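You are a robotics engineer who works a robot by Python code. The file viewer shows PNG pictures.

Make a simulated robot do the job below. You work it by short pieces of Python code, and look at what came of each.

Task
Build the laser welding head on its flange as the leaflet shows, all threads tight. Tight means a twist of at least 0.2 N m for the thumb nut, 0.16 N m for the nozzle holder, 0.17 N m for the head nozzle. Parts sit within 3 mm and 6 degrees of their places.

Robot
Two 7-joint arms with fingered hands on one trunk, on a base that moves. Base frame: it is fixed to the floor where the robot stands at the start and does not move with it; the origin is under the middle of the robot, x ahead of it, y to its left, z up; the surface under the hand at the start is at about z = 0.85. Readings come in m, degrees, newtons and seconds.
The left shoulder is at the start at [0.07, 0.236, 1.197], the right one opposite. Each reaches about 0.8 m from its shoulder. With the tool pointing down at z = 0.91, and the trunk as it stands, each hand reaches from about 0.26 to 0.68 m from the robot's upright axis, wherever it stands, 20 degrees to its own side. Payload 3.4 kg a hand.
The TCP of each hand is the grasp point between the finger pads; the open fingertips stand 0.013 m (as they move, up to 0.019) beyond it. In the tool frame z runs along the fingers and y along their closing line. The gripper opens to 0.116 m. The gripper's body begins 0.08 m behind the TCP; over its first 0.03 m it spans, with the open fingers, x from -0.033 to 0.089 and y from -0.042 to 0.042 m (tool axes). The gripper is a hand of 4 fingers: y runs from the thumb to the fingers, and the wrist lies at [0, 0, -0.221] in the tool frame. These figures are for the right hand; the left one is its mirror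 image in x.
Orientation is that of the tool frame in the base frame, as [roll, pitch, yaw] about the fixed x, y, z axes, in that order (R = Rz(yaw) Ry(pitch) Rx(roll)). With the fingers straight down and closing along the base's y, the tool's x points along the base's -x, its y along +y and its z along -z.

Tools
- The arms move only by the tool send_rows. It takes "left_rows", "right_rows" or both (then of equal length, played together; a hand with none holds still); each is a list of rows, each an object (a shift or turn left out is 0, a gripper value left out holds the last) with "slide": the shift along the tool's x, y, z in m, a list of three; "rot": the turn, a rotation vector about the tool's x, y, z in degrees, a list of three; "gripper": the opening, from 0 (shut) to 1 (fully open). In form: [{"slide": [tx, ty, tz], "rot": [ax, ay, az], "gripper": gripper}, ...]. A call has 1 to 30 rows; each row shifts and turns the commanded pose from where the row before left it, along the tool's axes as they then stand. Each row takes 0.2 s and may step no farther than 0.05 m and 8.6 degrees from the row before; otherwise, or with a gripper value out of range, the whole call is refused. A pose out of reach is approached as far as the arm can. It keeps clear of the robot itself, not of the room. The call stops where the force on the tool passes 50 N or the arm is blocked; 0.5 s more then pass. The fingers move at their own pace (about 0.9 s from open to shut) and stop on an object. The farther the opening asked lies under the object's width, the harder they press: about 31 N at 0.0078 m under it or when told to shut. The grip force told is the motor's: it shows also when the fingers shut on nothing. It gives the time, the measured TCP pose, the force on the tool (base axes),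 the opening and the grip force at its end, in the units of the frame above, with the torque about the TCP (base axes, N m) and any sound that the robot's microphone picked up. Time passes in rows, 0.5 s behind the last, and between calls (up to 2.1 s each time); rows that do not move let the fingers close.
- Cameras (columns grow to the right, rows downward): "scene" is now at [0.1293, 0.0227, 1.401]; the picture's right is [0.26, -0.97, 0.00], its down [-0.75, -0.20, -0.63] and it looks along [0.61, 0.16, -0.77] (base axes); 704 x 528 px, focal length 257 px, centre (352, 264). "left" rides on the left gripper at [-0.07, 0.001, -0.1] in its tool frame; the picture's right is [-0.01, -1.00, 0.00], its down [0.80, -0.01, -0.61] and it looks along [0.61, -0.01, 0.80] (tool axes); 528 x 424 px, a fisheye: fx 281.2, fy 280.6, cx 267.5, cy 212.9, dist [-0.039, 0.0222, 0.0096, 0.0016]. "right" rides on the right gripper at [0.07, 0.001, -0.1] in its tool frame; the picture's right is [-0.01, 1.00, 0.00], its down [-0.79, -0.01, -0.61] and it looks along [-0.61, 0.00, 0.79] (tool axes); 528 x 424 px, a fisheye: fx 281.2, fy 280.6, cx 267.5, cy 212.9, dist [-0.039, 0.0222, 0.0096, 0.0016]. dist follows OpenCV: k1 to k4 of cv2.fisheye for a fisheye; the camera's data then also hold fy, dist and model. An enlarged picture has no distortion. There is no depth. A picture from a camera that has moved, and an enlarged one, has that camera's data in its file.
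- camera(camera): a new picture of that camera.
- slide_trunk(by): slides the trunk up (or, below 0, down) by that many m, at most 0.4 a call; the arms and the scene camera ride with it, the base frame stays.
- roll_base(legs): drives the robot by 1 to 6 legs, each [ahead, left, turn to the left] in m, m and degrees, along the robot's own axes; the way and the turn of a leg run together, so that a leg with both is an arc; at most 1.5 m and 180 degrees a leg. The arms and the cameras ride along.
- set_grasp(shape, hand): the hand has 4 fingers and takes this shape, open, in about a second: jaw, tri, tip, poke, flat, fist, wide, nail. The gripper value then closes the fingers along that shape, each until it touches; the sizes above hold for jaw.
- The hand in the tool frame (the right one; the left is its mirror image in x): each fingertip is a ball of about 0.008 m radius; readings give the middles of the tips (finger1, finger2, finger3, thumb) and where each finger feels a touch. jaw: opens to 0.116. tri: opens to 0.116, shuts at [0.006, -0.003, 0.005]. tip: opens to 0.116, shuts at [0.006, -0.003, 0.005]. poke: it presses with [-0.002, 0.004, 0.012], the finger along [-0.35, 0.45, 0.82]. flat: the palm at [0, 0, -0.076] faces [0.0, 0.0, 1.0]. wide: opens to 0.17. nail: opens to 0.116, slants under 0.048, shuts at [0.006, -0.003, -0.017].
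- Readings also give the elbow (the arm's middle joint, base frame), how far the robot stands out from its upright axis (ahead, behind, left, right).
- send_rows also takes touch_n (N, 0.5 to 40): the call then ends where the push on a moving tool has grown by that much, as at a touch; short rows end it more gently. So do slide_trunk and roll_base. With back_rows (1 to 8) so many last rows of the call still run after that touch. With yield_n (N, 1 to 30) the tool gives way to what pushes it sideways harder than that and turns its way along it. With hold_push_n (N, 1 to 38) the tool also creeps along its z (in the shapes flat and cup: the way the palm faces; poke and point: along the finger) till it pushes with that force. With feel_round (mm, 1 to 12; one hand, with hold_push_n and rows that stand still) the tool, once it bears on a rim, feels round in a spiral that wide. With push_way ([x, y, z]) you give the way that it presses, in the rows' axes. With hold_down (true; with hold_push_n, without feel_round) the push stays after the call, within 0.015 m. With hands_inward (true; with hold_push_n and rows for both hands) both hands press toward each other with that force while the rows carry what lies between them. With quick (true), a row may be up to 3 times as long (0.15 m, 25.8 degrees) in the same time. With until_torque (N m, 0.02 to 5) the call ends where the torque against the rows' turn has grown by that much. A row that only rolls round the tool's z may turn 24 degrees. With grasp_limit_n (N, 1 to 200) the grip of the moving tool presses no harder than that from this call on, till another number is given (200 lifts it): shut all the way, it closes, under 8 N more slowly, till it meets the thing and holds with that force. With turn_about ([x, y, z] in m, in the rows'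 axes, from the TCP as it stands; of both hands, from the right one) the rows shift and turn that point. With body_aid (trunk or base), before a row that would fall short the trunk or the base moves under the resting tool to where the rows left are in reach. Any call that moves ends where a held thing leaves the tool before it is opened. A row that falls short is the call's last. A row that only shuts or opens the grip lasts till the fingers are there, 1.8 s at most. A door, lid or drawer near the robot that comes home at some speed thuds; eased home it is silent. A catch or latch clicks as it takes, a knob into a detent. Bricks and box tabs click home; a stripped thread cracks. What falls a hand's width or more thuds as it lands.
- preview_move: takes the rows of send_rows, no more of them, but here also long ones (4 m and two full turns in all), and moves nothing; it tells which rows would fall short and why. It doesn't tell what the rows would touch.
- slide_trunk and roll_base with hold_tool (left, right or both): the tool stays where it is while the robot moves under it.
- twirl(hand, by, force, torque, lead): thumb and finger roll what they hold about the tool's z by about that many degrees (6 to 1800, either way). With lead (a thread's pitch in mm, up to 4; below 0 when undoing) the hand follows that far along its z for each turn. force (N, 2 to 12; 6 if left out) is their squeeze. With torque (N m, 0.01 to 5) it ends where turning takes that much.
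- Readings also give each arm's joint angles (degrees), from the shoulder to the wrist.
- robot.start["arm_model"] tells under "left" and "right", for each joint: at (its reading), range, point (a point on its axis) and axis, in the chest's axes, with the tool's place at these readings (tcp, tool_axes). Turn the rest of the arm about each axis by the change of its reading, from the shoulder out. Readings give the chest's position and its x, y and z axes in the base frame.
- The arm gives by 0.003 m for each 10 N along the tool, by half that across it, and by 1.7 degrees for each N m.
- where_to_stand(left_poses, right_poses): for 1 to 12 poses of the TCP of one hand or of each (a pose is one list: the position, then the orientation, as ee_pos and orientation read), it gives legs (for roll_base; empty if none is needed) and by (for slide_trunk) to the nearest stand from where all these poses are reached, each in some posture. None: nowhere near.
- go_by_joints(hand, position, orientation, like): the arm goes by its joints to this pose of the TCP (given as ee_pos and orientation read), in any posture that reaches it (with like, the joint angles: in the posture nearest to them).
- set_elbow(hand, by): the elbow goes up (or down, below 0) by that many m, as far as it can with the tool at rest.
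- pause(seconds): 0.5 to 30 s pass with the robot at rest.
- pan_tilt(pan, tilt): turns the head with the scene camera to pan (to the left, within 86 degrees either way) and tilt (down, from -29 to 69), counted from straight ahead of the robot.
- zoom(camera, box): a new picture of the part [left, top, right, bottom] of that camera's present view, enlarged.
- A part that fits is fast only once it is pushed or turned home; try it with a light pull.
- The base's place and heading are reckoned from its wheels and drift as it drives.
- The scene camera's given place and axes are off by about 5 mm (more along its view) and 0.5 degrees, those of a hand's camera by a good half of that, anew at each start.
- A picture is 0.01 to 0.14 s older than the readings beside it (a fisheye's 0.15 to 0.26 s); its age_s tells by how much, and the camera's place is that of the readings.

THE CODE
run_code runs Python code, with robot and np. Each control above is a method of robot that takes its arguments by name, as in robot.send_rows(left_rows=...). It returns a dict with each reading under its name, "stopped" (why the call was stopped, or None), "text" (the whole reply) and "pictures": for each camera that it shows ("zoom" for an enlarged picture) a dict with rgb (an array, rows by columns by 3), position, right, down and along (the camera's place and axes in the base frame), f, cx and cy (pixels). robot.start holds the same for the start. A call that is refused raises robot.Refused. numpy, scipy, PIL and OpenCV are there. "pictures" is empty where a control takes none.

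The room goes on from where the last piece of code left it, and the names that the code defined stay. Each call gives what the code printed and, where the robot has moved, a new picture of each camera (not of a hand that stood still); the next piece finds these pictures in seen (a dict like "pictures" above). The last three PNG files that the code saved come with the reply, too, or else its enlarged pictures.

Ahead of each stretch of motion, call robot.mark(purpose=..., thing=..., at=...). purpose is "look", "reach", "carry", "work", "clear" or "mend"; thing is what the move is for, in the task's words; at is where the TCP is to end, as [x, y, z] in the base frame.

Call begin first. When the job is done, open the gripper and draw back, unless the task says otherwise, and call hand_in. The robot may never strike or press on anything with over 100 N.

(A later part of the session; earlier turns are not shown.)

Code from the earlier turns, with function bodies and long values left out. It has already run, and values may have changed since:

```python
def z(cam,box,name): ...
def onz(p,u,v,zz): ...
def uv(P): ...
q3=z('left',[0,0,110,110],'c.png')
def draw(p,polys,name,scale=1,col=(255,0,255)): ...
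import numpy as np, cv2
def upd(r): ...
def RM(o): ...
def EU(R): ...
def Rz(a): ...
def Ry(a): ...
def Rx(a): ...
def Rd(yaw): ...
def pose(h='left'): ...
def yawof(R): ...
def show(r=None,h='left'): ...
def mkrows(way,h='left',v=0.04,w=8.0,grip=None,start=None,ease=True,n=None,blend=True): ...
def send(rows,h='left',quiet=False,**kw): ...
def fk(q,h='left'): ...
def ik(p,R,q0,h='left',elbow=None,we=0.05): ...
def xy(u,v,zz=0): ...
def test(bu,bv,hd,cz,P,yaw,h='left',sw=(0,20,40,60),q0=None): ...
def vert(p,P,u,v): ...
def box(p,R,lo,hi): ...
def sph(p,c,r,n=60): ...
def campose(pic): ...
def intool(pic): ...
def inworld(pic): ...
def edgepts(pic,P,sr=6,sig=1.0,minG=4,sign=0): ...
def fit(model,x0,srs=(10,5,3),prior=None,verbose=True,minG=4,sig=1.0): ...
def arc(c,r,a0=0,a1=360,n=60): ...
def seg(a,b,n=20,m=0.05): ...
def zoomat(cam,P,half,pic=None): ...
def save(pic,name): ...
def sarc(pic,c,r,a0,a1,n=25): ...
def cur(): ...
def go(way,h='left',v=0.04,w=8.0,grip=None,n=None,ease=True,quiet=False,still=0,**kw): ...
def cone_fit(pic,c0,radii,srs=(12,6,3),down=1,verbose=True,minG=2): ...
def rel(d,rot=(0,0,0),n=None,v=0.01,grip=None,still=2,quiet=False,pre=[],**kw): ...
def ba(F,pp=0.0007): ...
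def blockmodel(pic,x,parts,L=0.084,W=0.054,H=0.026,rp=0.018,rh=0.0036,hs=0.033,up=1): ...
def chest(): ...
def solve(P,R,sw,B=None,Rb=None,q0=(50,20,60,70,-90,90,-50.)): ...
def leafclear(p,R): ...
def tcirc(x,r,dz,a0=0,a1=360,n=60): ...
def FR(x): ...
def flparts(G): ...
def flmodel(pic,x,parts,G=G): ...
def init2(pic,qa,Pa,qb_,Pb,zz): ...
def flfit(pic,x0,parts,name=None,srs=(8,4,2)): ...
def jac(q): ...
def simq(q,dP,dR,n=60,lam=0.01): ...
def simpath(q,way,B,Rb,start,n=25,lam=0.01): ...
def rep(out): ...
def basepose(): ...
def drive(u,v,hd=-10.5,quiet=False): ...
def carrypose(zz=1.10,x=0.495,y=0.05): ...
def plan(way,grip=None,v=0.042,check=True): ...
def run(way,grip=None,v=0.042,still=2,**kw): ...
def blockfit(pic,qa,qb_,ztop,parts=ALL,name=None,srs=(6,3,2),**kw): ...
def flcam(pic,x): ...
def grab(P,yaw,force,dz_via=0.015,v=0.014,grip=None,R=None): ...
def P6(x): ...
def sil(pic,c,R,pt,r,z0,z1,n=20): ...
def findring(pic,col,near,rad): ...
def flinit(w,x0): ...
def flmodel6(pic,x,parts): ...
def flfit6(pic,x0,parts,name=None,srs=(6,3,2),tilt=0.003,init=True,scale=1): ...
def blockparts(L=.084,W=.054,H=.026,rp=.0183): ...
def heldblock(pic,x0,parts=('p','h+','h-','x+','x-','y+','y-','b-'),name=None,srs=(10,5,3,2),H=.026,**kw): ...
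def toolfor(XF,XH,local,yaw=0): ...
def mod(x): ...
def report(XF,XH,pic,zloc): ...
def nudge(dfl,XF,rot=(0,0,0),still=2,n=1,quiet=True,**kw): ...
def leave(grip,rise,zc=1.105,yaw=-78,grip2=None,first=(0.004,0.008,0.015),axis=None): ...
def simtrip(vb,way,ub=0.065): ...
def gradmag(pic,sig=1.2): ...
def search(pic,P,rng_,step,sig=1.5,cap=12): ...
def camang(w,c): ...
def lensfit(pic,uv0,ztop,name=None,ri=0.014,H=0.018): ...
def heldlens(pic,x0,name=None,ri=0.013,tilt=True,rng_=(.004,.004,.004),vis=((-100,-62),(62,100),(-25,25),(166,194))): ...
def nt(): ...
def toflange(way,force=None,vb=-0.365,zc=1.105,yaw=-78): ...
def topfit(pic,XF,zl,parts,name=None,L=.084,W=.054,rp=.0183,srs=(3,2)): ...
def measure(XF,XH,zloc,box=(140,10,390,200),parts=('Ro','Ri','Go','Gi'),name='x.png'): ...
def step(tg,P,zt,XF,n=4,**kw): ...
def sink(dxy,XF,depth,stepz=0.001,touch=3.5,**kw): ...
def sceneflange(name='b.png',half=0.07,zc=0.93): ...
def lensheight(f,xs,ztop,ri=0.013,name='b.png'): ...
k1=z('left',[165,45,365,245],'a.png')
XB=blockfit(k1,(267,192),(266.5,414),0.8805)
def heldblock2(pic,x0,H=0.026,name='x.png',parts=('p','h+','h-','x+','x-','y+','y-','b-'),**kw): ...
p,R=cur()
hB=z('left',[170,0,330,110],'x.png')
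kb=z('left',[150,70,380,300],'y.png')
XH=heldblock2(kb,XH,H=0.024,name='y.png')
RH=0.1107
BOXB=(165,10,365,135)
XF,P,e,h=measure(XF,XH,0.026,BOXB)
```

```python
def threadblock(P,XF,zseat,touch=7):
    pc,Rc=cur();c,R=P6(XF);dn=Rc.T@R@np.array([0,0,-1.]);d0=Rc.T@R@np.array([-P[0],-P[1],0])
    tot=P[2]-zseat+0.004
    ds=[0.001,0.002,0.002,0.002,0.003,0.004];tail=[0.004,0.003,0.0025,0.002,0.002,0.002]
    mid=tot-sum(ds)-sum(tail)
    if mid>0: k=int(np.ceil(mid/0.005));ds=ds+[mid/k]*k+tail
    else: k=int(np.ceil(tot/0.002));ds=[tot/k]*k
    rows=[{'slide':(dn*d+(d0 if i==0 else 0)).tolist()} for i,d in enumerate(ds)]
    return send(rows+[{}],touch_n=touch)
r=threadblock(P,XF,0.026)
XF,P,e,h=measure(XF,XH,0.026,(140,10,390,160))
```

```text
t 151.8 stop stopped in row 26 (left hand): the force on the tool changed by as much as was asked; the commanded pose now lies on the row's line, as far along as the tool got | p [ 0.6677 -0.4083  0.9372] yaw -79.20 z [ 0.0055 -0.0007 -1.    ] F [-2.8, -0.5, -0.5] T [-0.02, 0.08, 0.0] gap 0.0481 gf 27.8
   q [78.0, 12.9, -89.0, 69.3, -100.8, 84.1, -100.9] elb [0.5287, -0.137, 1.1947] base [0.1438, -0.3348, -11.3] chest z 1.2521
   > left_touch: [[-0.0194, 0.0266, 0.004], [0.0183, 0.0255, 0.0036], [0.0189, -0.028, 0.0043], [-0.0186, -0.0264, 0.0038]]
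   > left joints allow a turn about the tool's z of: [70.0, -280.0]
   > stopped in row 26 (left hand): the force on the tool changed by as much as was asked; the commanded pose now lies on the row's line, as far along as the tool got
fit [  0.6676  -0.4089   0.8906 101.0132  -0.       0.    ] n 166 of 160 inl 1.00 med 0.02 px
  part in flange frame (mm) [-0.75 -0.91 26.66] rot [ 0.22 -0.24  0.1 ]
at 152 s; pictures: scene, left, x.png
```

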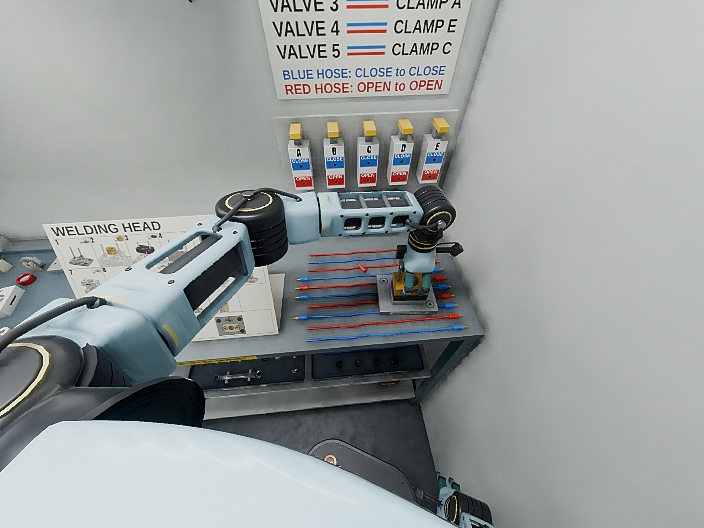

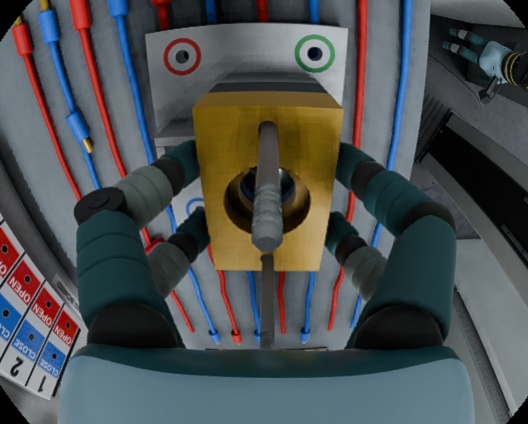

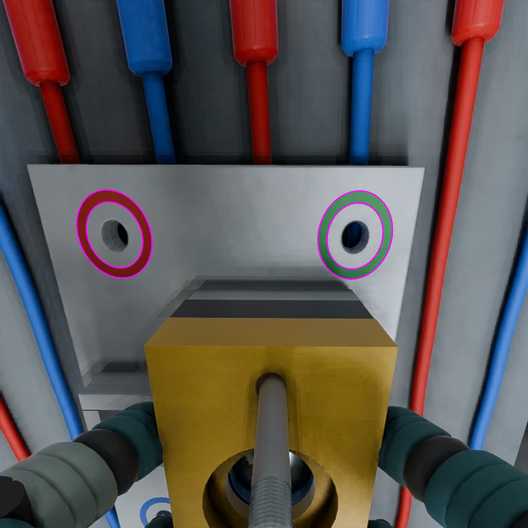

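```python
robot.mark(purpose='clear',thing='gold block (step 5)',at=[0.635,-0.377,1.105])
r=leave(0.53,0.10,grip2=0.27)
f=zoomat('scene',[XF[0]+0.003,XF[1]+0.004,0.93],0.09);save(f,'b.png')
w=inworld(q3)
for nm,q,zz in (('red',(338,216),.872),('wheel stand foot',(290,144),.854),('wheel stand foot2',(315,131),.854),('post stand foot',(177,212),.854),('post stand foot2',(202,197),.854),('top corner',(386,147),.854),('top corner2',(496,72),.854),('white far corner',(339,333),.880),('white far corner2',(384,282),.880)):
    print(nm,uv(onz(w,*q,zz)),onz(w,*q,zz))
P0=onz(w,290,144,.854);print(vert(w,P0,235,105), vert(w,P0+xy(0.015,0),196,14))
```

```text
t 155.7 stop None | p [ 0.6347 -0.3806  1.1041] yaw -77.90 z [ 0.0011 -0.0051 -1.    ] F [-1.0, -0.2, 0.3] T [0.0, -0.03, -0.02] gap 0.031 gf 0.0
   q [91.8, 21.2, -79.3, 85.7, -89.3, 101.1, -91.8] elb [0.5323, -0.0982, 1.2648] base [0.1438, -0.3347, -11.3] chest z 1.2508
   > left joints allow a turn about the tool's z of: [80.0, -260.0]
red [0.6952 0.4998 0.872 ] [0.5422 0.6627 0.872 ]
wheel stand foot [0.7343 0.5153 0.854 ] [0.5759 0.6878 0.854 ]
wheel stand foot2 [0.7339 0.4953 0.854 ] [0.5807 0.6683 0.854 ]
post stand foot [0.7337 0.6179 0.854 ] [0.5487 0.7868 0.854 ]
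post stand foot2 [0.7338 0.5939 0.854 ] [0.5551 0.7636 0.854 ]
top corner [0.7177 0.4554 0.854 ] [0.5753 0.6257 0.854 ]
top corner2 [0.7218 0.3714 0.854 ] [0.6011 0.5456 0.854 ]
white far corner [0.6482 0.5411 0.88  ] [0.4861 0.6904 0.88  ]
white far corner2 [0.6605 0.4882 0.88  ] [0.5117 0.6425 0.88  ]
(array([0.5751, 0.6883, 0.8867]), np.float64(0.0009914344907646596)) (array([0.5989, 0.6859, 0.8892]), np.float64(0.010261452415997931))
at 156 s; pictures: scene, left, b.png
```

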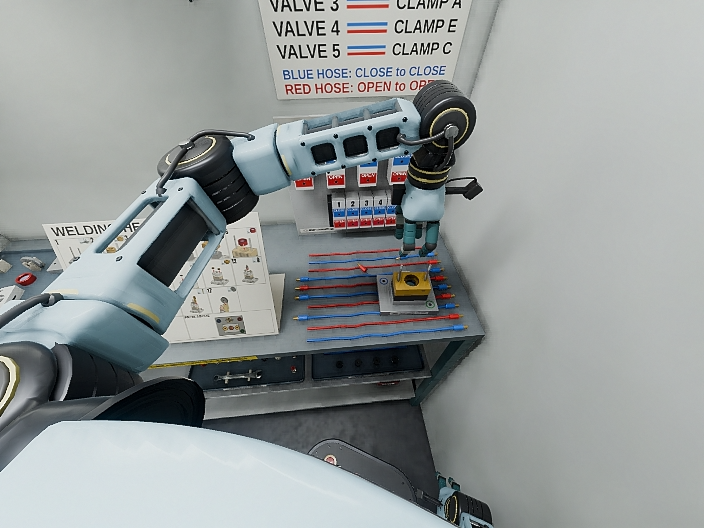

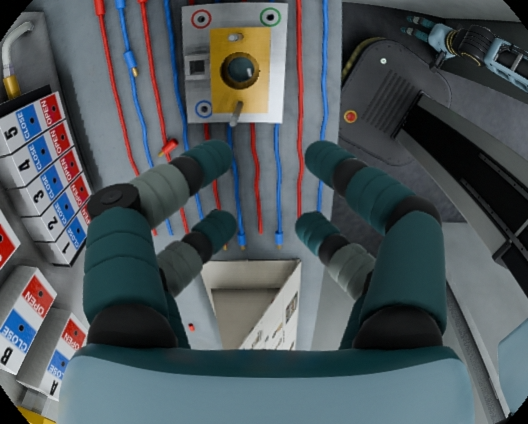

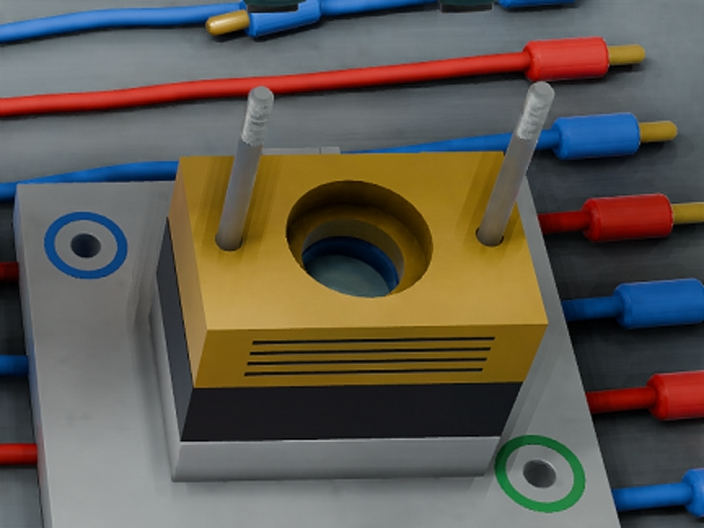

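```python
robot.mark(purpose='reach',thing='red lens (step 6)',at=[0.541,0.660,0.93])
r=drive(0.075,0.11)
r=run([(xy(0.55,0.27,1.10),Rd(-20)),(xy(0.67,0.47,1.0),Rd(15)),([0.541,0.659,0.96],Rd(18)),([0.541,0.659,0.925],Rd(18))],grip=0.26)
k1=z('left',[185,50,345,210],'a.png')
```

```text
base [0.0777 0.0969] -11.6 stop None t 158.6 []
  q end [ 74.  86. -93.  68. -83.  72. -80.] q2max 99 q1min 74 q4max 126 q5min -89 q6max 102 q7 -89..-64 elbow vmax 0.530 err 0.0000 leaf 0.023
   19 every row is in reach
t 163.7 stop None | p [0.5428 0.6571 0.9234] yaw 18.10 z [-0.0017 -0.0005 -1.    ] F [1.1, -0.8, -0.3] T [-0.03, -0.01, 0.03] gap 0.0299 gf 0.0
   q [65.5, 85.9, -83.5, 68.1, -84.7, 72.7, -79.4] elb [0.2558, 0.59, 1.2362] base [0.05, 0.1137, -11.6] chest z 1.2523
   > left_mean force: [0.17, 0.12, -0.42]
   > right_mean force: [0.16, -0.12, 0.14]
   > left joints allow a turn about the tool's z of: [90.0, -250.0]
   cam-pose [0.5432 0.6584 0.9232] yaw 18.13 z [-0.0004 -0.0018 -1.    ]
at 164 s; pictures: scene, right, left, a.png
```

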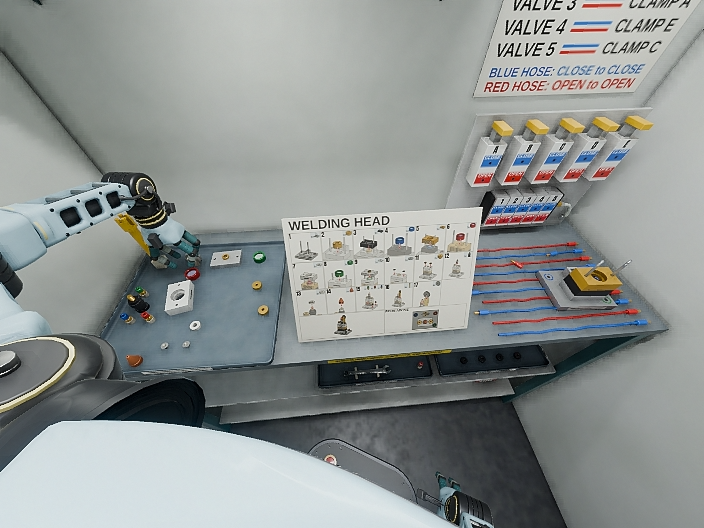

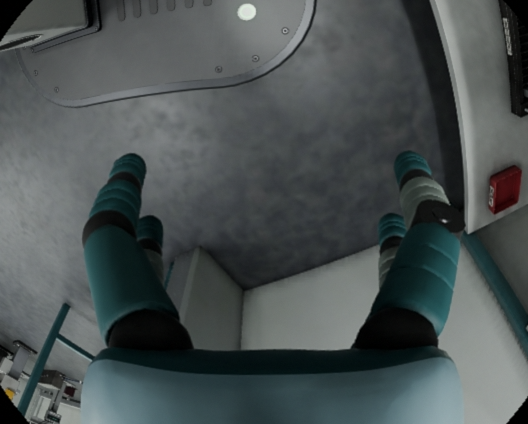

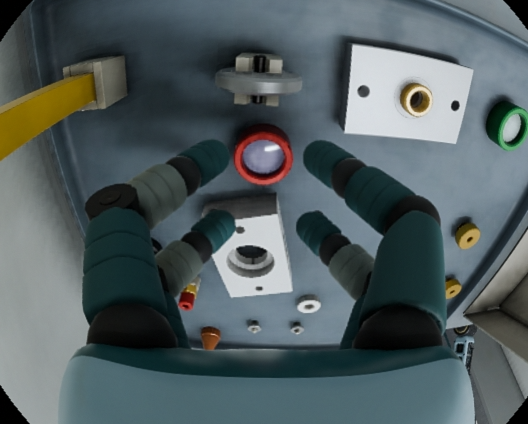

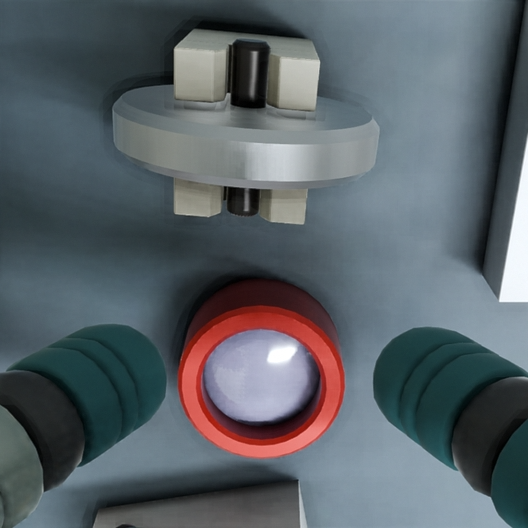

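```python
KEEP={}
KEEP['wheel1']=k1
KEEP['post1']=z('left',[0,30,150,180],'b.png');KEEP['top1']=z('left',[330,25,528,165],'c.png');KEEP['white1']=z('left',[190,185,310,305],'x.png')
XL=lensfit(k1,(261,383),0.872,'a.png',ri=0.013)
w=inworld(k1);Rg=Rd(18)
for nm,q,zz in (('stand near',(175,214),.887),('stand near',(305,223),.887),('white corner',(301,503),.880)):
    print(nm,Rg.T@(onz(w,*q,zz)-XL[:3]))
```

```text
fit [0.5369 0.6594 0.8726 0.0129 0.0177] n 210 of 210 inl 0.89 med 0.25 px
stand near [-0.0396  0.0145 -0.0144]
stand near [-0.0384 -0.0076 -0.0144]
white corner [ 0.0246 -0.0092 -0.0074]
at 164 s; pictures: c.png, x.png, a.png
```

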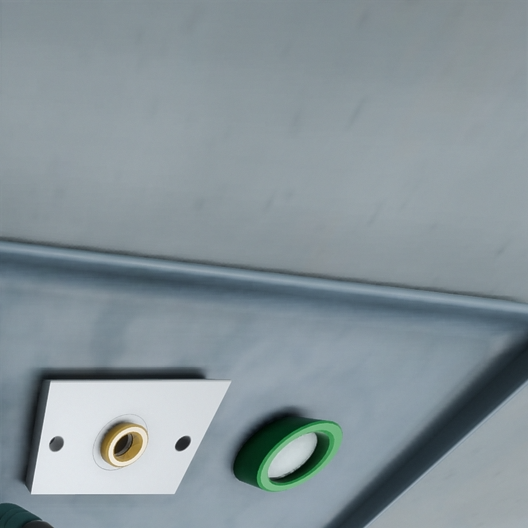

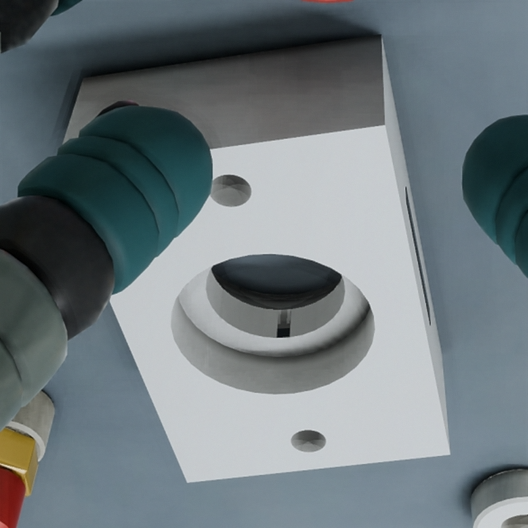

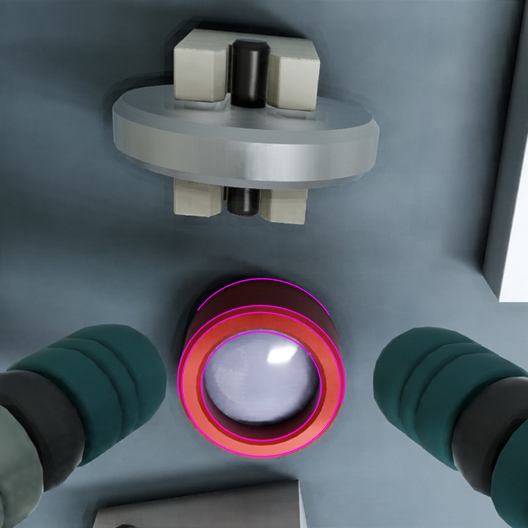

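```python
w=inworld(KEEP['white1'])
cw=[Rg.T@(onz(w,*q,zz)-XL[:3]) for q,zz in (((385,126),.880),((381,35),.854),((84,77),.854))];print(cw)
XW=blockfit(KEEP['white1'],(230,190),(308,440.5),0.880,parts=['p','h+','h-','x-','y-'])
if min(c_[0] for c_ in cw)>0.032:
    robot.mark(purpose='reach',thing='red lens (step 6)',at=XL[:3].tolist())
    r=go([(XL[:3]+[0,0,0.025],Rg),(XL[:3]+[0,0,0.001],Rg)],v=0.012,still=2)
    k2=z('left',[200,130,330,260],'x.png')
    XH=heldlens(k2,[0,0,0.001],'x.png',tilt=False)
```

```text
[array([ 0.0354, -0.0094, -0.0074]), array([ 0.0354, -0.0094,  0.0186]), array([0.0451, 0.0438, 0.0186])]
fit [ 0.4576  0.6435  0.8817 28.7184] n 158 of 158 inl 0.99 med 0.26 px
t 165.7 stop None | p [0.5345 0.6611 0.8766] yaw 18.10 z [-0.0017 -0.0005 -1.    ] F [-0.2, -0.1, 0.7] T [-0.01, -0.02, -0.02] gap 0.0299 gf 0.1
   q [60.0, 83.4, -86.2, 64.8, -81.4, 65.1, -81.4] elb [0.2646, 0.5851, 1.2227] base [0.05, 0.1137, -11.6] chest z 1.2523
   > left_mean force: [0.01, -0.12, -0.45]
   > right_mean force: [-0.32, -0.16, -0.21]
   > left joints allow a turn about the tool's z of: [90.0, -250.0]
   cam-pose [0.5333 0.66   0.8758] yaw 18.05 z [-0.0011 -0.0018 -1.    ]
fit [-0.0013 -0.0011  0.0041 -0.      0.    ] n 155 of 150 inl 0.99 med 0.25 px
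at 166 s; pictures: scene, left, x.png
```

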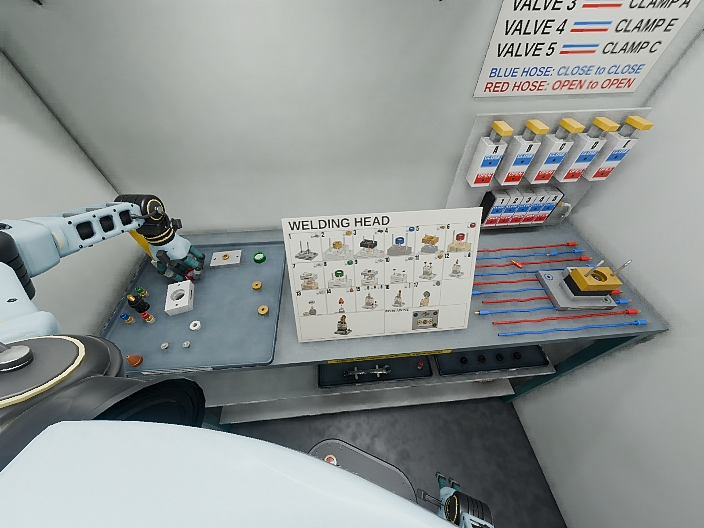

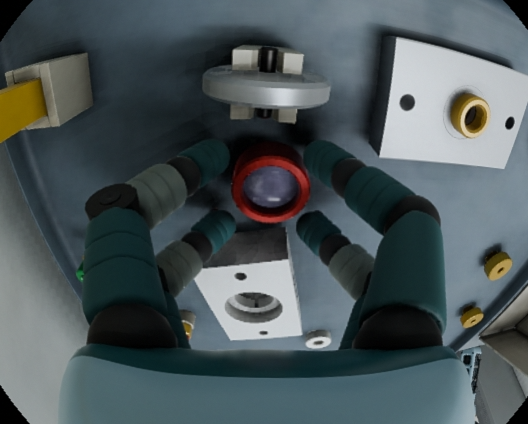

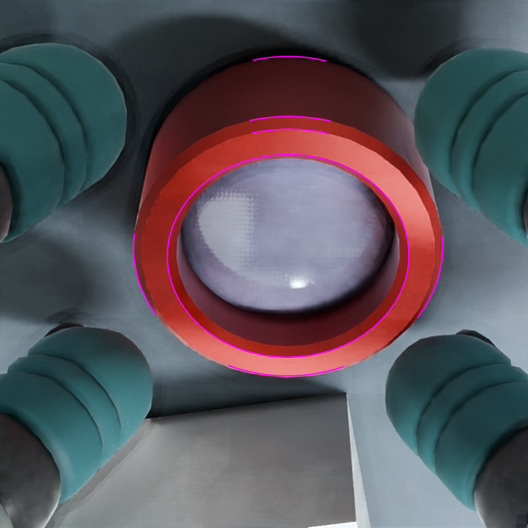

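```python
KEEP['wheel2']=z('left',[190,25,345,135],'y.png');KEEP['top2']=z('left',[365,25,528,180],'y.png');KEEP['post2']=z('left',[0,40,110,150],'y.png')
r=send([{'slide':[-0.0006,-0.002,0.0032]},{},{'gripper':0.0},{},{}],grasp_limit_n=10)
k2=z('left',[200,130,330,260],'x.png')
XH=heldlens(k2,[0,0,0.0],'x.png',tilt=False);print(nt())
```

```text
t 167.8 stop None | p [0.5361 0.6595 0.8717] yaw 18.10 z [-0.0017 -0.0005 -1.    ] F [-0.2, 0.5, -0.3] T [0.02, -0.01, -0.02] gap 0.0124 gf 6.5
   q [59.7, 82.9, -86.3, 64.5, -81.4, 64.7, -81.2] elb [0.2659, 0.5876, 1.2189] base [0.05, 0.1137, -11.6] chest z 1.2523
   > left_mean force: [-0.35, 0.02, 0.01]
   > left_touch: [[-0.0154, 0.0108, 0.0027], [0.014, 0.0091, 0.0044], [0.0141, -0.0083, 0.0037], [-0.0159, -0.0093, 0.0046]]
   > right_mean force: [0.2, 0.04, 0.07]
   > left joints allow a turn about the tool's z of: [90.0, -250.0]
fit [-0.0015  0.0013 -0.0007 -0.      0.    ] n 155 of 150 inl 0.76 med 0.47 px
4
at 168 s; pictures: scene, left, y.png, x.png
```

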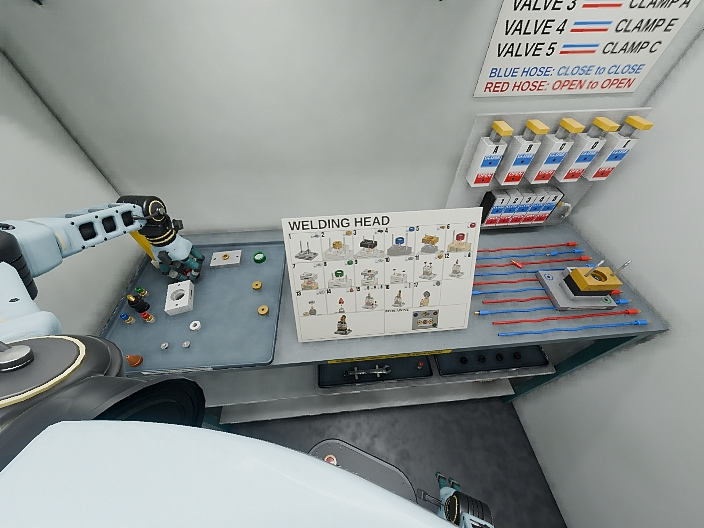

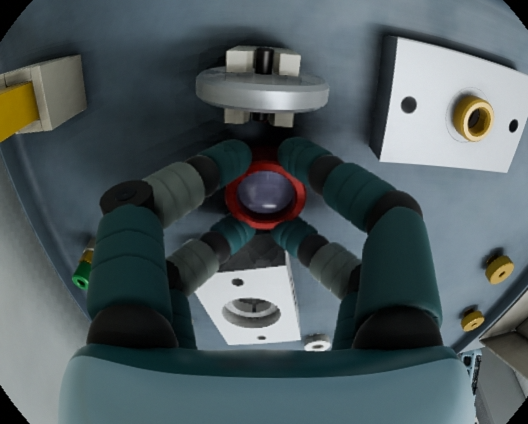

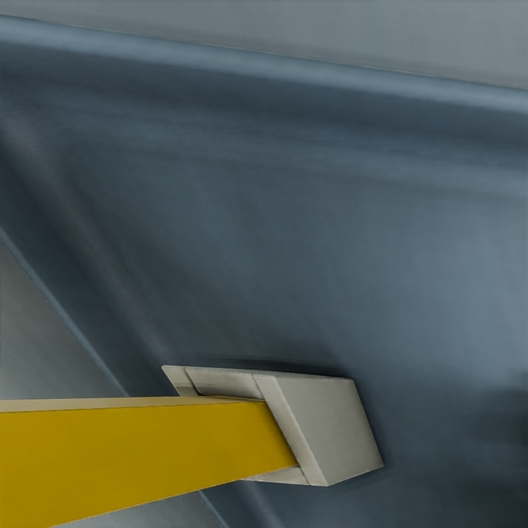

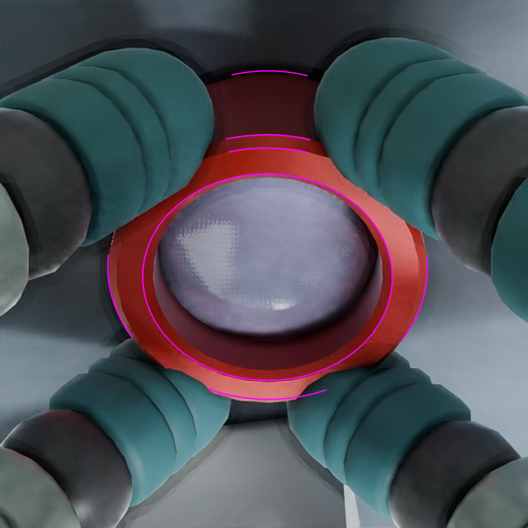

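```python
robot.mark(purpose='carry',thing='red lens (step 6)',at=[0.667,-0.408,0.955])
p,R=cur()
r=toflange([(p+[0,0,0.075],R),(xy(0.64,0.44,1.02),Rd(5)),(xy(0.535,0.27,1.10),Rd(-25))],zc=1.11)
hB=z('left',[170,0,330,140],'x.png')
XF=flfit6(hB,XF,['Ro','Ri','Go','Gi'],'x.png')
ob=topfit(hB,XF,0.052,['p','x+','x-','y+','y-'])
k2=z('left',[200,130,330,260],'y.png')
XH=heldlens(k2,XH,'y.png');print(np.degrees(XH[4:]))
```

```text
q end [ 93.  19. -80.  82. -88. 102. -93.] q2max 101 q1min 60 q4max 129 q5min -88 q6max 106 q7 -93..-65 elbow vmax 0.537 err 0.0000 leaf 0.034
   20 every row is in reach
t 173.3 stop None | p [0.5399 0.0627 1.1062] yaw -78.00 z [ 0.0017  0.0004 -1.    ] F [0.7, 0.0, -0.6] T [0.02, 0.0, 0.0] gap 0.0123 gf 9.8
   q [92.9, 19.2, -79.5, 83.0, -88.8, 101.6, -92.7] elb [0.4368, 0.3436, 1.2671] base [0.05, 0.1137, -11.6] chest z 1.2489
   > left_touch: [[-0.0149, 0.0102, 0.0031], [0.0141, 0.0089, 0.0025], [0.0156, -0.0081, 0.0031], [-0.0166, -0.0077, 0.003]]
   > left joints allow a turn about the tool's z of: [70.0, -260.0]
   cam-pose [0.5395 0.0631 1.1069] yaw -78.06 z [ 0.0014 -0.0026 -1.    ]
base [ 0.057  -0.3729] -9.9 stop None t 177.1 []
t 177.1 stop None | p [ 0.6462 -0.3871  1.1081] yaw -76.40 z [ 0.0013  0.0021 -1.    ] F [0.4, -0.6, -1.1] T [-0.02, 0.04, 0.0] gap 0.0115 gf 10.1
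   q [93.0, 19.2, -79.5, 83.0, -88.7, 101.6, -92.6] elb [0.5348, -0.1074, 1.2683] base [0.1516, -0.3454, -9.9] chest z 1.2483
   > left_touch: [[-0.0147, 0.0102, 0.0056], [0.0137, 0.009, 0.0034], [0.0152, -0.0082, 0.0041], [-0.0158, -0.0082, 0.0022]]
fit [  0.6664  -0.4112   0.8891 101.1733   0.      -0.    ] n 166 of 160 inl 1.00 med 0.01 px
fit [-0.0006 -0.0007  0.0525 -0.0068] n 160 of 160 inl 0.99 med 0.09 px
fit [-0.001   0.0012 -0.0003  0.0048  0.0003] n 154 of 150 inl 0.96 med 0.21 px
[0.2753 0.0156]
at 177 s; pictures: scene, right, left, x.png, y.png
```

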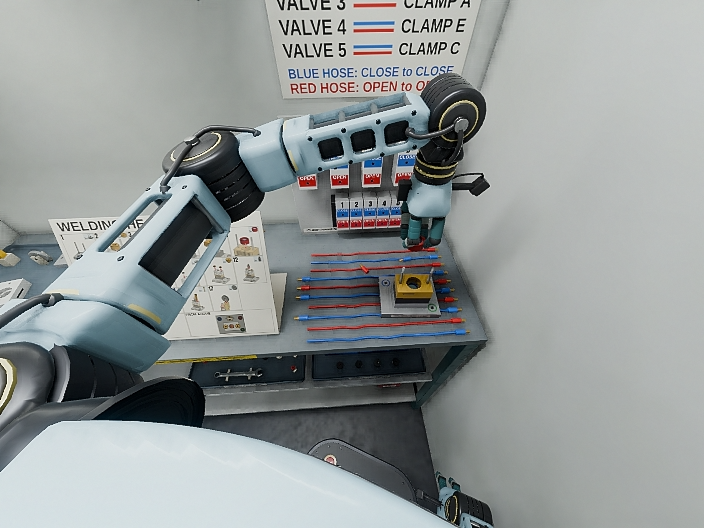

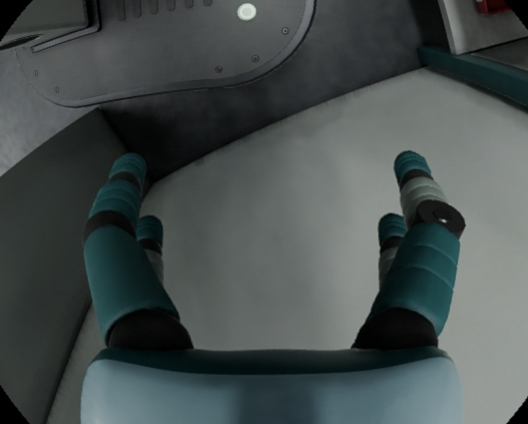

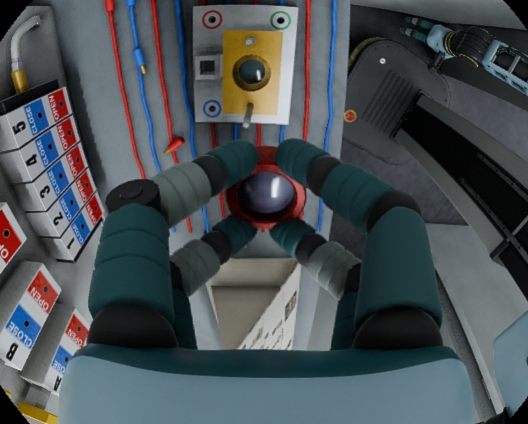

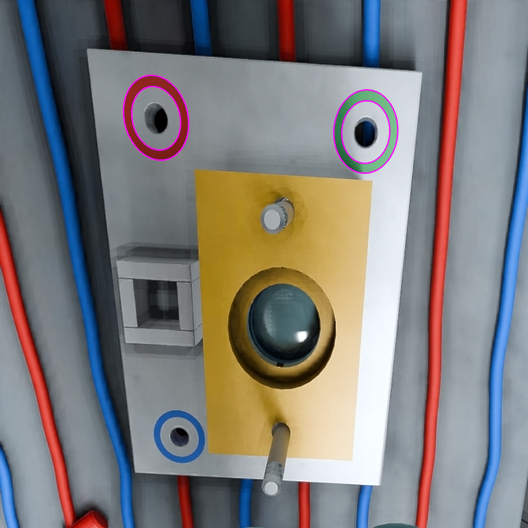

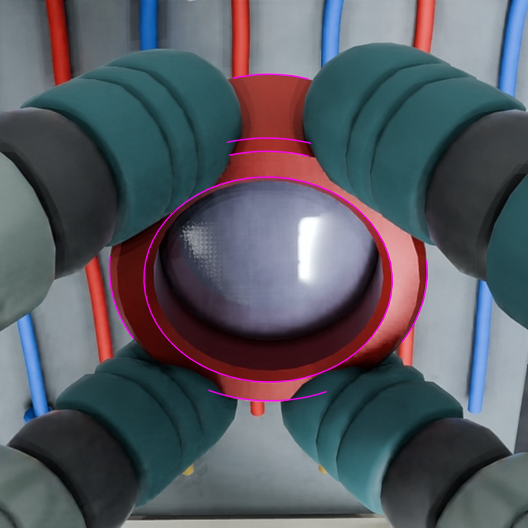

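```python
def placelens(XF,XH,ob,ztop):
    XHn=XH.copy();XHn[4:6]=0
    r=go([toolfor(XF,XHn,[ob[0],ob[1],0.165]),toolfor(XF,XHn,[ob[0],ob[1],ztop+0.018+0.010])],v=0.016,still=2,quiet=True)
    XF,P,e,h=measure(XF,XH,0.018)
    r=step(ob,P,ztop+0.002,XF)
    XF,P,e,h=measure(XF,XH,0.018)
    if np.linalg.norm(P[:2]-ob[:2])>0.0013: print('too far off');return XF,P
    r=sink(ob[:2]-P[:2],XF,P[2]-ztop+0.007)
    XF,P,e,h=measure(XF,XH,0.018)
    return XF,P
XF,P=placelens(XF,XH,ob,0.052)
```

```text
fit [  0.6685  -0.4114   0.8902 101.1204  -0.       0.    ] n 166 of 160 inl 1.00 med 0.01 px
  part in flange frame (mm) [-1.2   0.18 62.62] rot [ 0.35 -0.25  0.24]
fit [  0.6681  -0.4121   0.8903 101.2023  -0.      -0.    ] n 166 of 160 inl 1.00 med 0.02 px
  part in flange frame (mm) [ 0.84 -1.32 52.51] rot [ 0.37 -0.19  0.26]
too far off
at 182 s; pictures: scene, left, x.png
```

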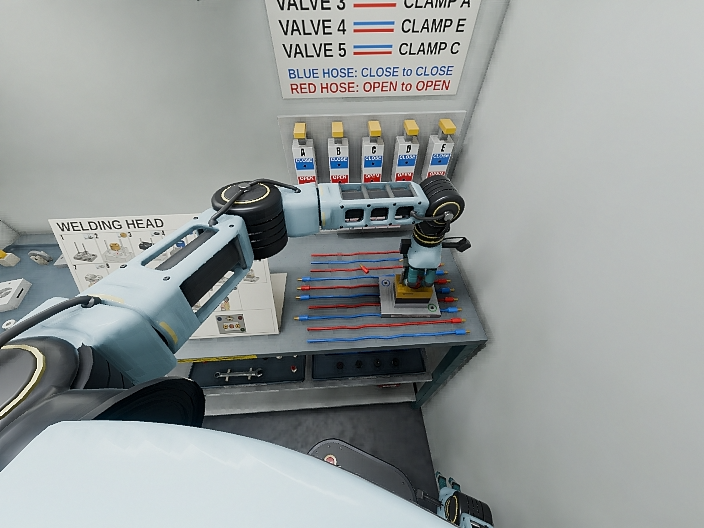

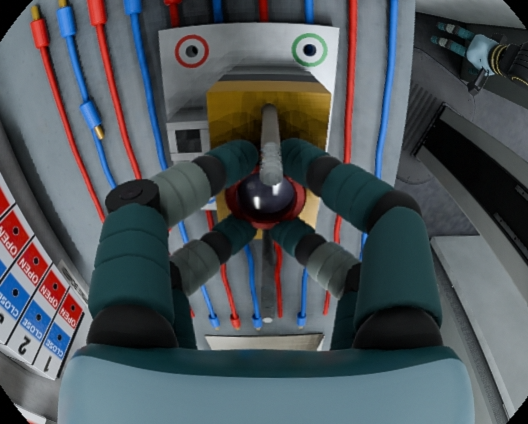

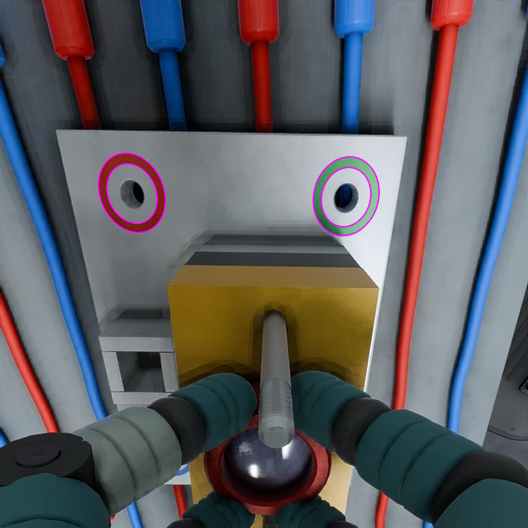

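```python
show()
r=nudge([*(0.85*(ob[:2]-P[:2])),0],XF,quiet=False)
XF,P,e,h=measure(XF,XH,0.018)
if np.linalg.norm(P[:2]-ob[:2])<0.0008:
    r=sink(ob[:2]-P[:2],XF,P[2]-0.052+0.007)
    XF,P,e,h=measure(XF,XH,0.018)
```

```text
t 182.4 stop None | p [ 0.6683 -0.4097  0.961 ] yaw -78.70 z [-0.0021  0.0014 -1.    ] F [0.4, -0.1, -0.1] T [0.01, -0.04, -0.02] gap 0.0114 gf 10.2
   q [80.6, 13.0, -88.5, 71.9, -98.5, 86.8, -99.9] elb [0.5292, -0.1355, 1.2042] base [0.1516, -0.3454, -9.9] chest z 1.2483
   > left_mean force: [-0.22, 0.22, -0.33]
   > left_touch: [[-0.015, 0.0099, 0.0056], [0.0147, 0.0084, 0.0037], [0.0153, -0.0082, 0.0039], [-0.0163, -0.0071, 0.0026]]
   > right_mean force: [0.06, 0.37, -0.03]
   > left joints allow a turn about the tool's z of: [70.0, -290.0]
t 183.7 stop None | p [ 0.6687 -0.4118  0.9606] yaw -78.70 z [-0.0021  0.0014 -1.    ] F [0.2, -0.1, 0.2] T [0.0, 0.03, 0.04] gap 0.0119 gf 10.4
   q [80.7, 12.6, -88.5, 71.4, -98.5, 86.8, -100.0] elb [0.5297, -0.1376, 1.2043] base [0.1516, -0.3454, -9.9] chest z 1.2483
   > left_mean force: [-0.08, -0.26, -0.36]
   > left_touch: [[-0.0147, 0.011, 0.0046], [0.0142, 0.0086, 0.0029], [0.0154, -0.0073, 0.0025], [-0.0157, -0.008, 0.0029]]
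   > right_mean force: [0.13, -0.15, -0.21]
   > left joints allow a turn about the tool's z of: [70.0, -290.0]
fit [  0.6684  -0.4115   0.8911 101.1609  -0.       0.    ] n 166 of 160 inl 1.00 med 0.02 px
  part in flange frame (mm) [-0.84 -1.38 52.88] rot [ 0.43 -0.16  0.26]
t 186.1 stop stopped in row 10 (left hand): the force on the tool changed by as much as was asked; the commanded pose now lies on the row's line, as far along as the tool got | p [ 0.6657 -0.4116  0.9552] yaw -78.70 z [-0.0021  0.0014 -1.    ] F [0.5, -0.3, -0.8] T [0.01, 0.0, 0.0] gap 0.0116 gf 9.9
   q [80.1, 12.7, -88.8, 71.7, -98.8, 86.2, -99.7] elb [0.532, -0.1399, 1.2027] base [0.1516, -0.3454, -9.9] chest z 1.2482
   > left_touch: [[-0.0157, 0.0113, 0.004], [0.0135, 0.0094, 0.0028], [0.0151, -0.0073, 0.0036], [-0.0159, -0.008, 0.0034]]
   > left joints allow a turn about the tool's z of: [70.0, -290.0]
   > stopped in row 10 (left hand): the force on the tool changed by as much as was asked; the commanded pose now lies on the row's line, as far along as the tool got
fit [  0.6682  -0.4111   0.89   101.1525  -0.       0.    ] n 166 of 160 inl 1.00 med 0.02 px
  part in flange frame (mm) [-0.56  0.4  46.94] rot [ 0.43 -0.12  0.25]
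at 186 s; pictures: scene, left, x.png
```

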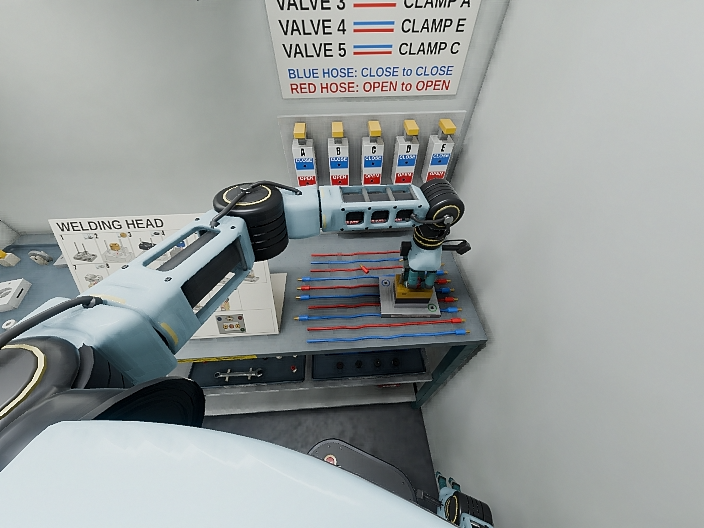

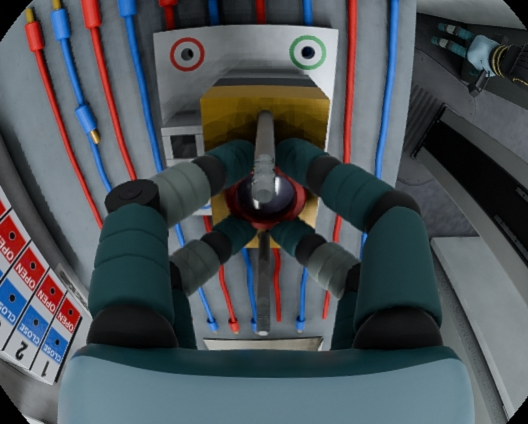

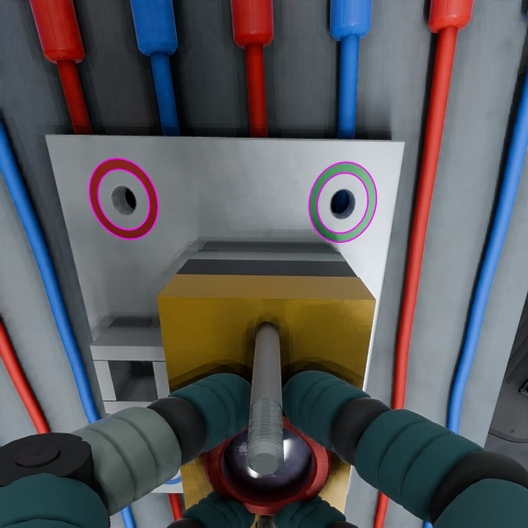

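```python
robot.mark(purpose='clear',thing='red lens (step 6)',at=[0.645,-0.385,1.105])
r=leave(0.25,0.08,grip2=0.57)
f,xs=sceneflange(half=0.09);lensheight(f,xs,0.061)
```

```text
t 189.7 stop None | p [ 0.6438 -0.3819  1.105 ] yaw -78.10 z [ 0.0004 -0.0017 -1.    ] F [0.0, -0.2, -0.3] T [-0.03, -0.01, -0.01] gap 0.0655 gf 0.1
   q [92.7, 20.5, -79.9, 84.7, -88.6, 101.2, -93.9] elb [0.5327, -0.1028, 1.2686] base [0.1516, -0.3454, -9.9] chest z 1.2483
   > left joints allow a turn about the tool's z of: [70.0, -260.0]
fit [  0.6695  -0.4067   0.8912 101.9885   0.0001   0.0001] n 166 of 160 inl 1.00 med 0.02 px
  top over boss (mm) 59.4, expected 61.0
at 190 s; pictures: scene, left, b.png
```

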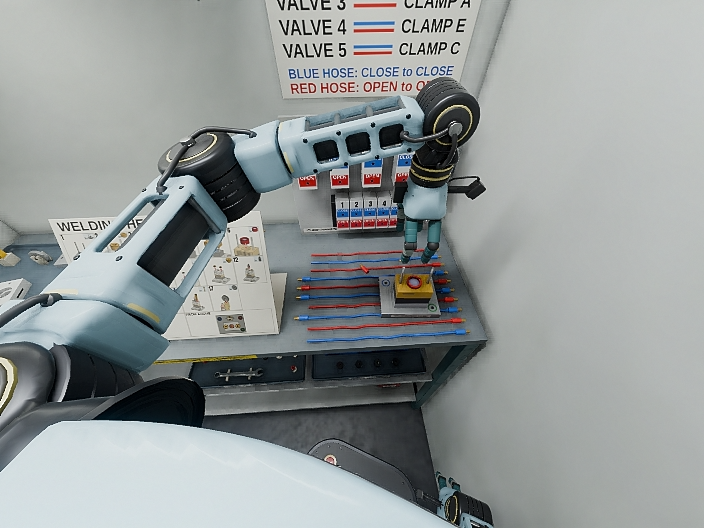

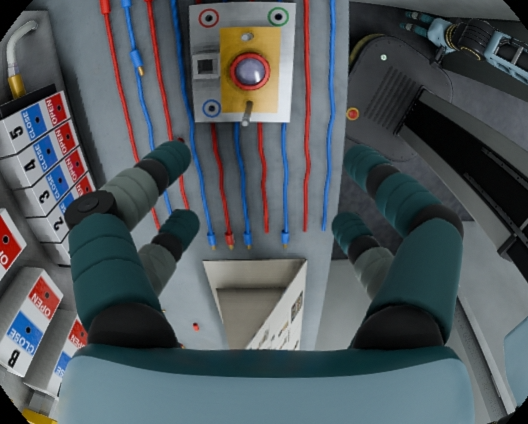

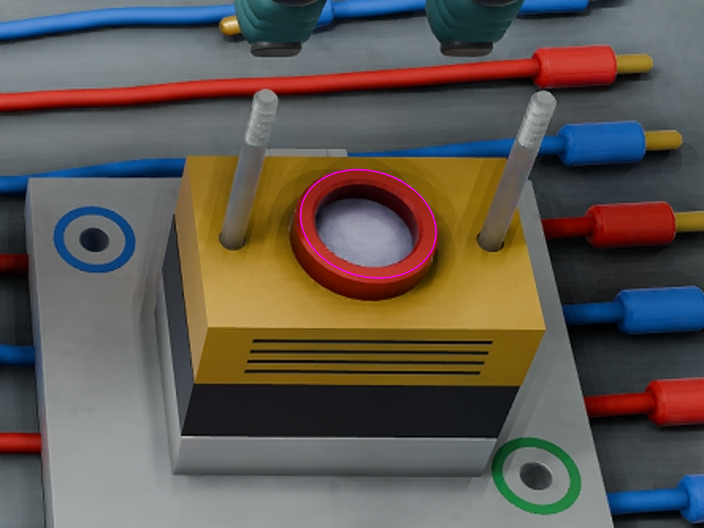

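```python
robot.mark(purpose='reach',thing='white block (step 7)',at=[0.458,0.642,0.935])
r=drive(0.062,0.10)
r=run([(xy(0.53,0.26,1.09),Rd(-15)),([0.458,0.641,0.98],Rd(28.7)),([0.458,0.641,0.937],Rd(28.7))],grip=0.57)
k1=z('left',[165,45,365,245],'a.png')
```

```text
base [0.0445 0.0978] -9.4 stop None t 193.0 []
  q end [ 77.  96. -94.  85. -87.  73. -64.] q2max 100 q1min 77 q4max 122 q5min -89 q6max 102 q7 -91..-58 elbow vmax 0.541 err 0.0000 leaf 0.036
   18 every row is in reach
t 197.9 stop None | p [0.458  0.6395 0.9354] yaw 28.80 z [ 0.0007  0.0024 -1.    ] F [-0.2, -0.8, -0.5] T [0.02, 0.01, 0.03] gap 0.0659 gf 0.1
   q [70.5, 96.7, -88.8, 86.4, -86.7, 71.9, -62.6] elb [0.1643, 0.6012, 1.2501] base [0.0177, 0.1061, -9.4] chest z 1.2499
   > left_mean force: [0.15, -0.11, -0.32]
   > right_mean force: [-0.13, 0.13, 0.18]
   > left joints allow a turn about the tool's z of: [110.0, -230.0]
   cam-pose [0.4582 0.6384 0.9365] yaw 29.00 z [ 0.0041  0.002  -1.    ]
at 198 s; pictures: scene, right, left, a.png
```

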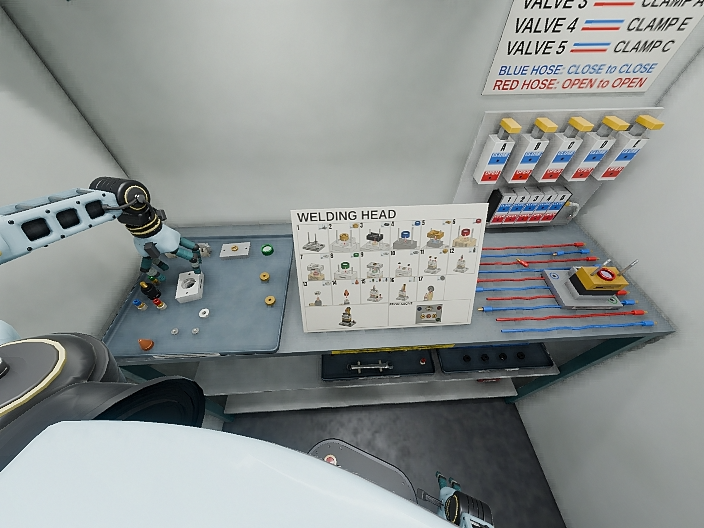

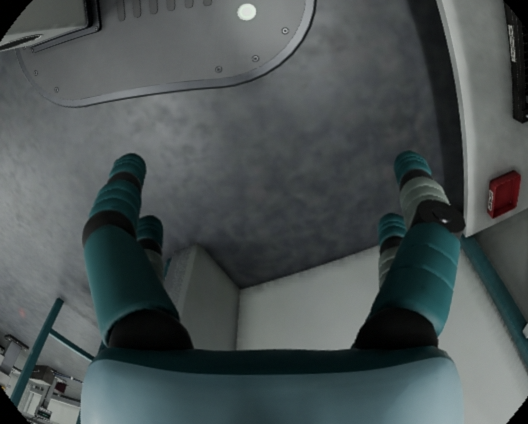

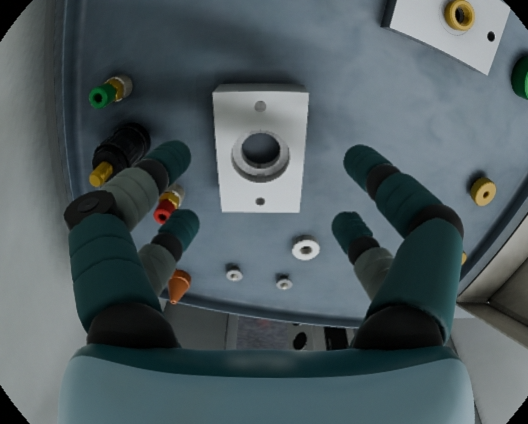

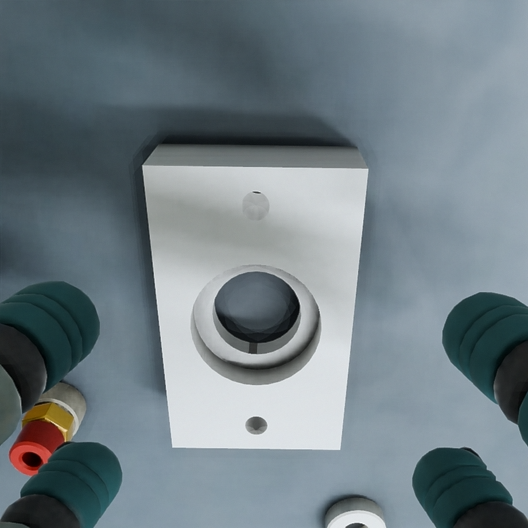

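```python
KEEP['hold1']=z('left',[75,65,185,195],'b.png');KEEP['small1']=z('left',[150,215,340,325],'c.png')
XB=blockfit(k1,(256,205),(256.5,425),0.8805)
P=XB[:3]-[0,0,0.0055]
robot.mark(purpose='reach',thing='white block (step 7)',at=P.tolist())
r=grab(P,XB[3],25)
kb=z('left',[150,70,380,300],'x.png')
XH=heldblock2(kb,[0,0.001,-0.006,0,0,0])
```

```text
fit [ 0.4509  0.64    0.8821 28.7998] n 208 of 208 inl 1.00 med 0.02 px
t 201.2 stop None | p [0.4511 0.6434 0.8759] yaw 28.60 z [-0.0054 -0.001  -1.    ] F [-0.3, -0.1, 0.6] T [0.02, 0.0, 0.02] gap 0.0481 gf 25.3
   q [64.9, 92.5, -93.8, 81.5, -84.2, 61.8, -64.7] elb [0.1825, 0.5969, 1.2413] base [0.0177, 0.1061, -9.4] chest z 1.2499
   > left_mean force: [0.06, -0.17, -0.03]
   > left_touch: [[-0.0185, 0.0275, 0.0052], [0.0182, 0.0272, 0.0042], [0.0191, -0.027, 0.0038], [-0.0187, -0.0262, 0.0041]]
   > right_mean force: [-0.04, 0.09, 0.17]
   > left joints allow a turn about the tool's z of: [100.0, -230.0]
   tips [[-0.0189, 0.0317, 0.0058], [0.0189, 0.0311, 0.0044], [0.0191, -0.0322, 0.0033], [-0.0199, -0.0312, 0.0032]]
fit [ 0.0014  0.0011 -0.005  -0.3852  0.0088  0.0019  0.0257] n 235 of 228 inl 0.97 med 0.03 px
at 201 s; pictures: scene, left, b.png, c.png, x.png
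```

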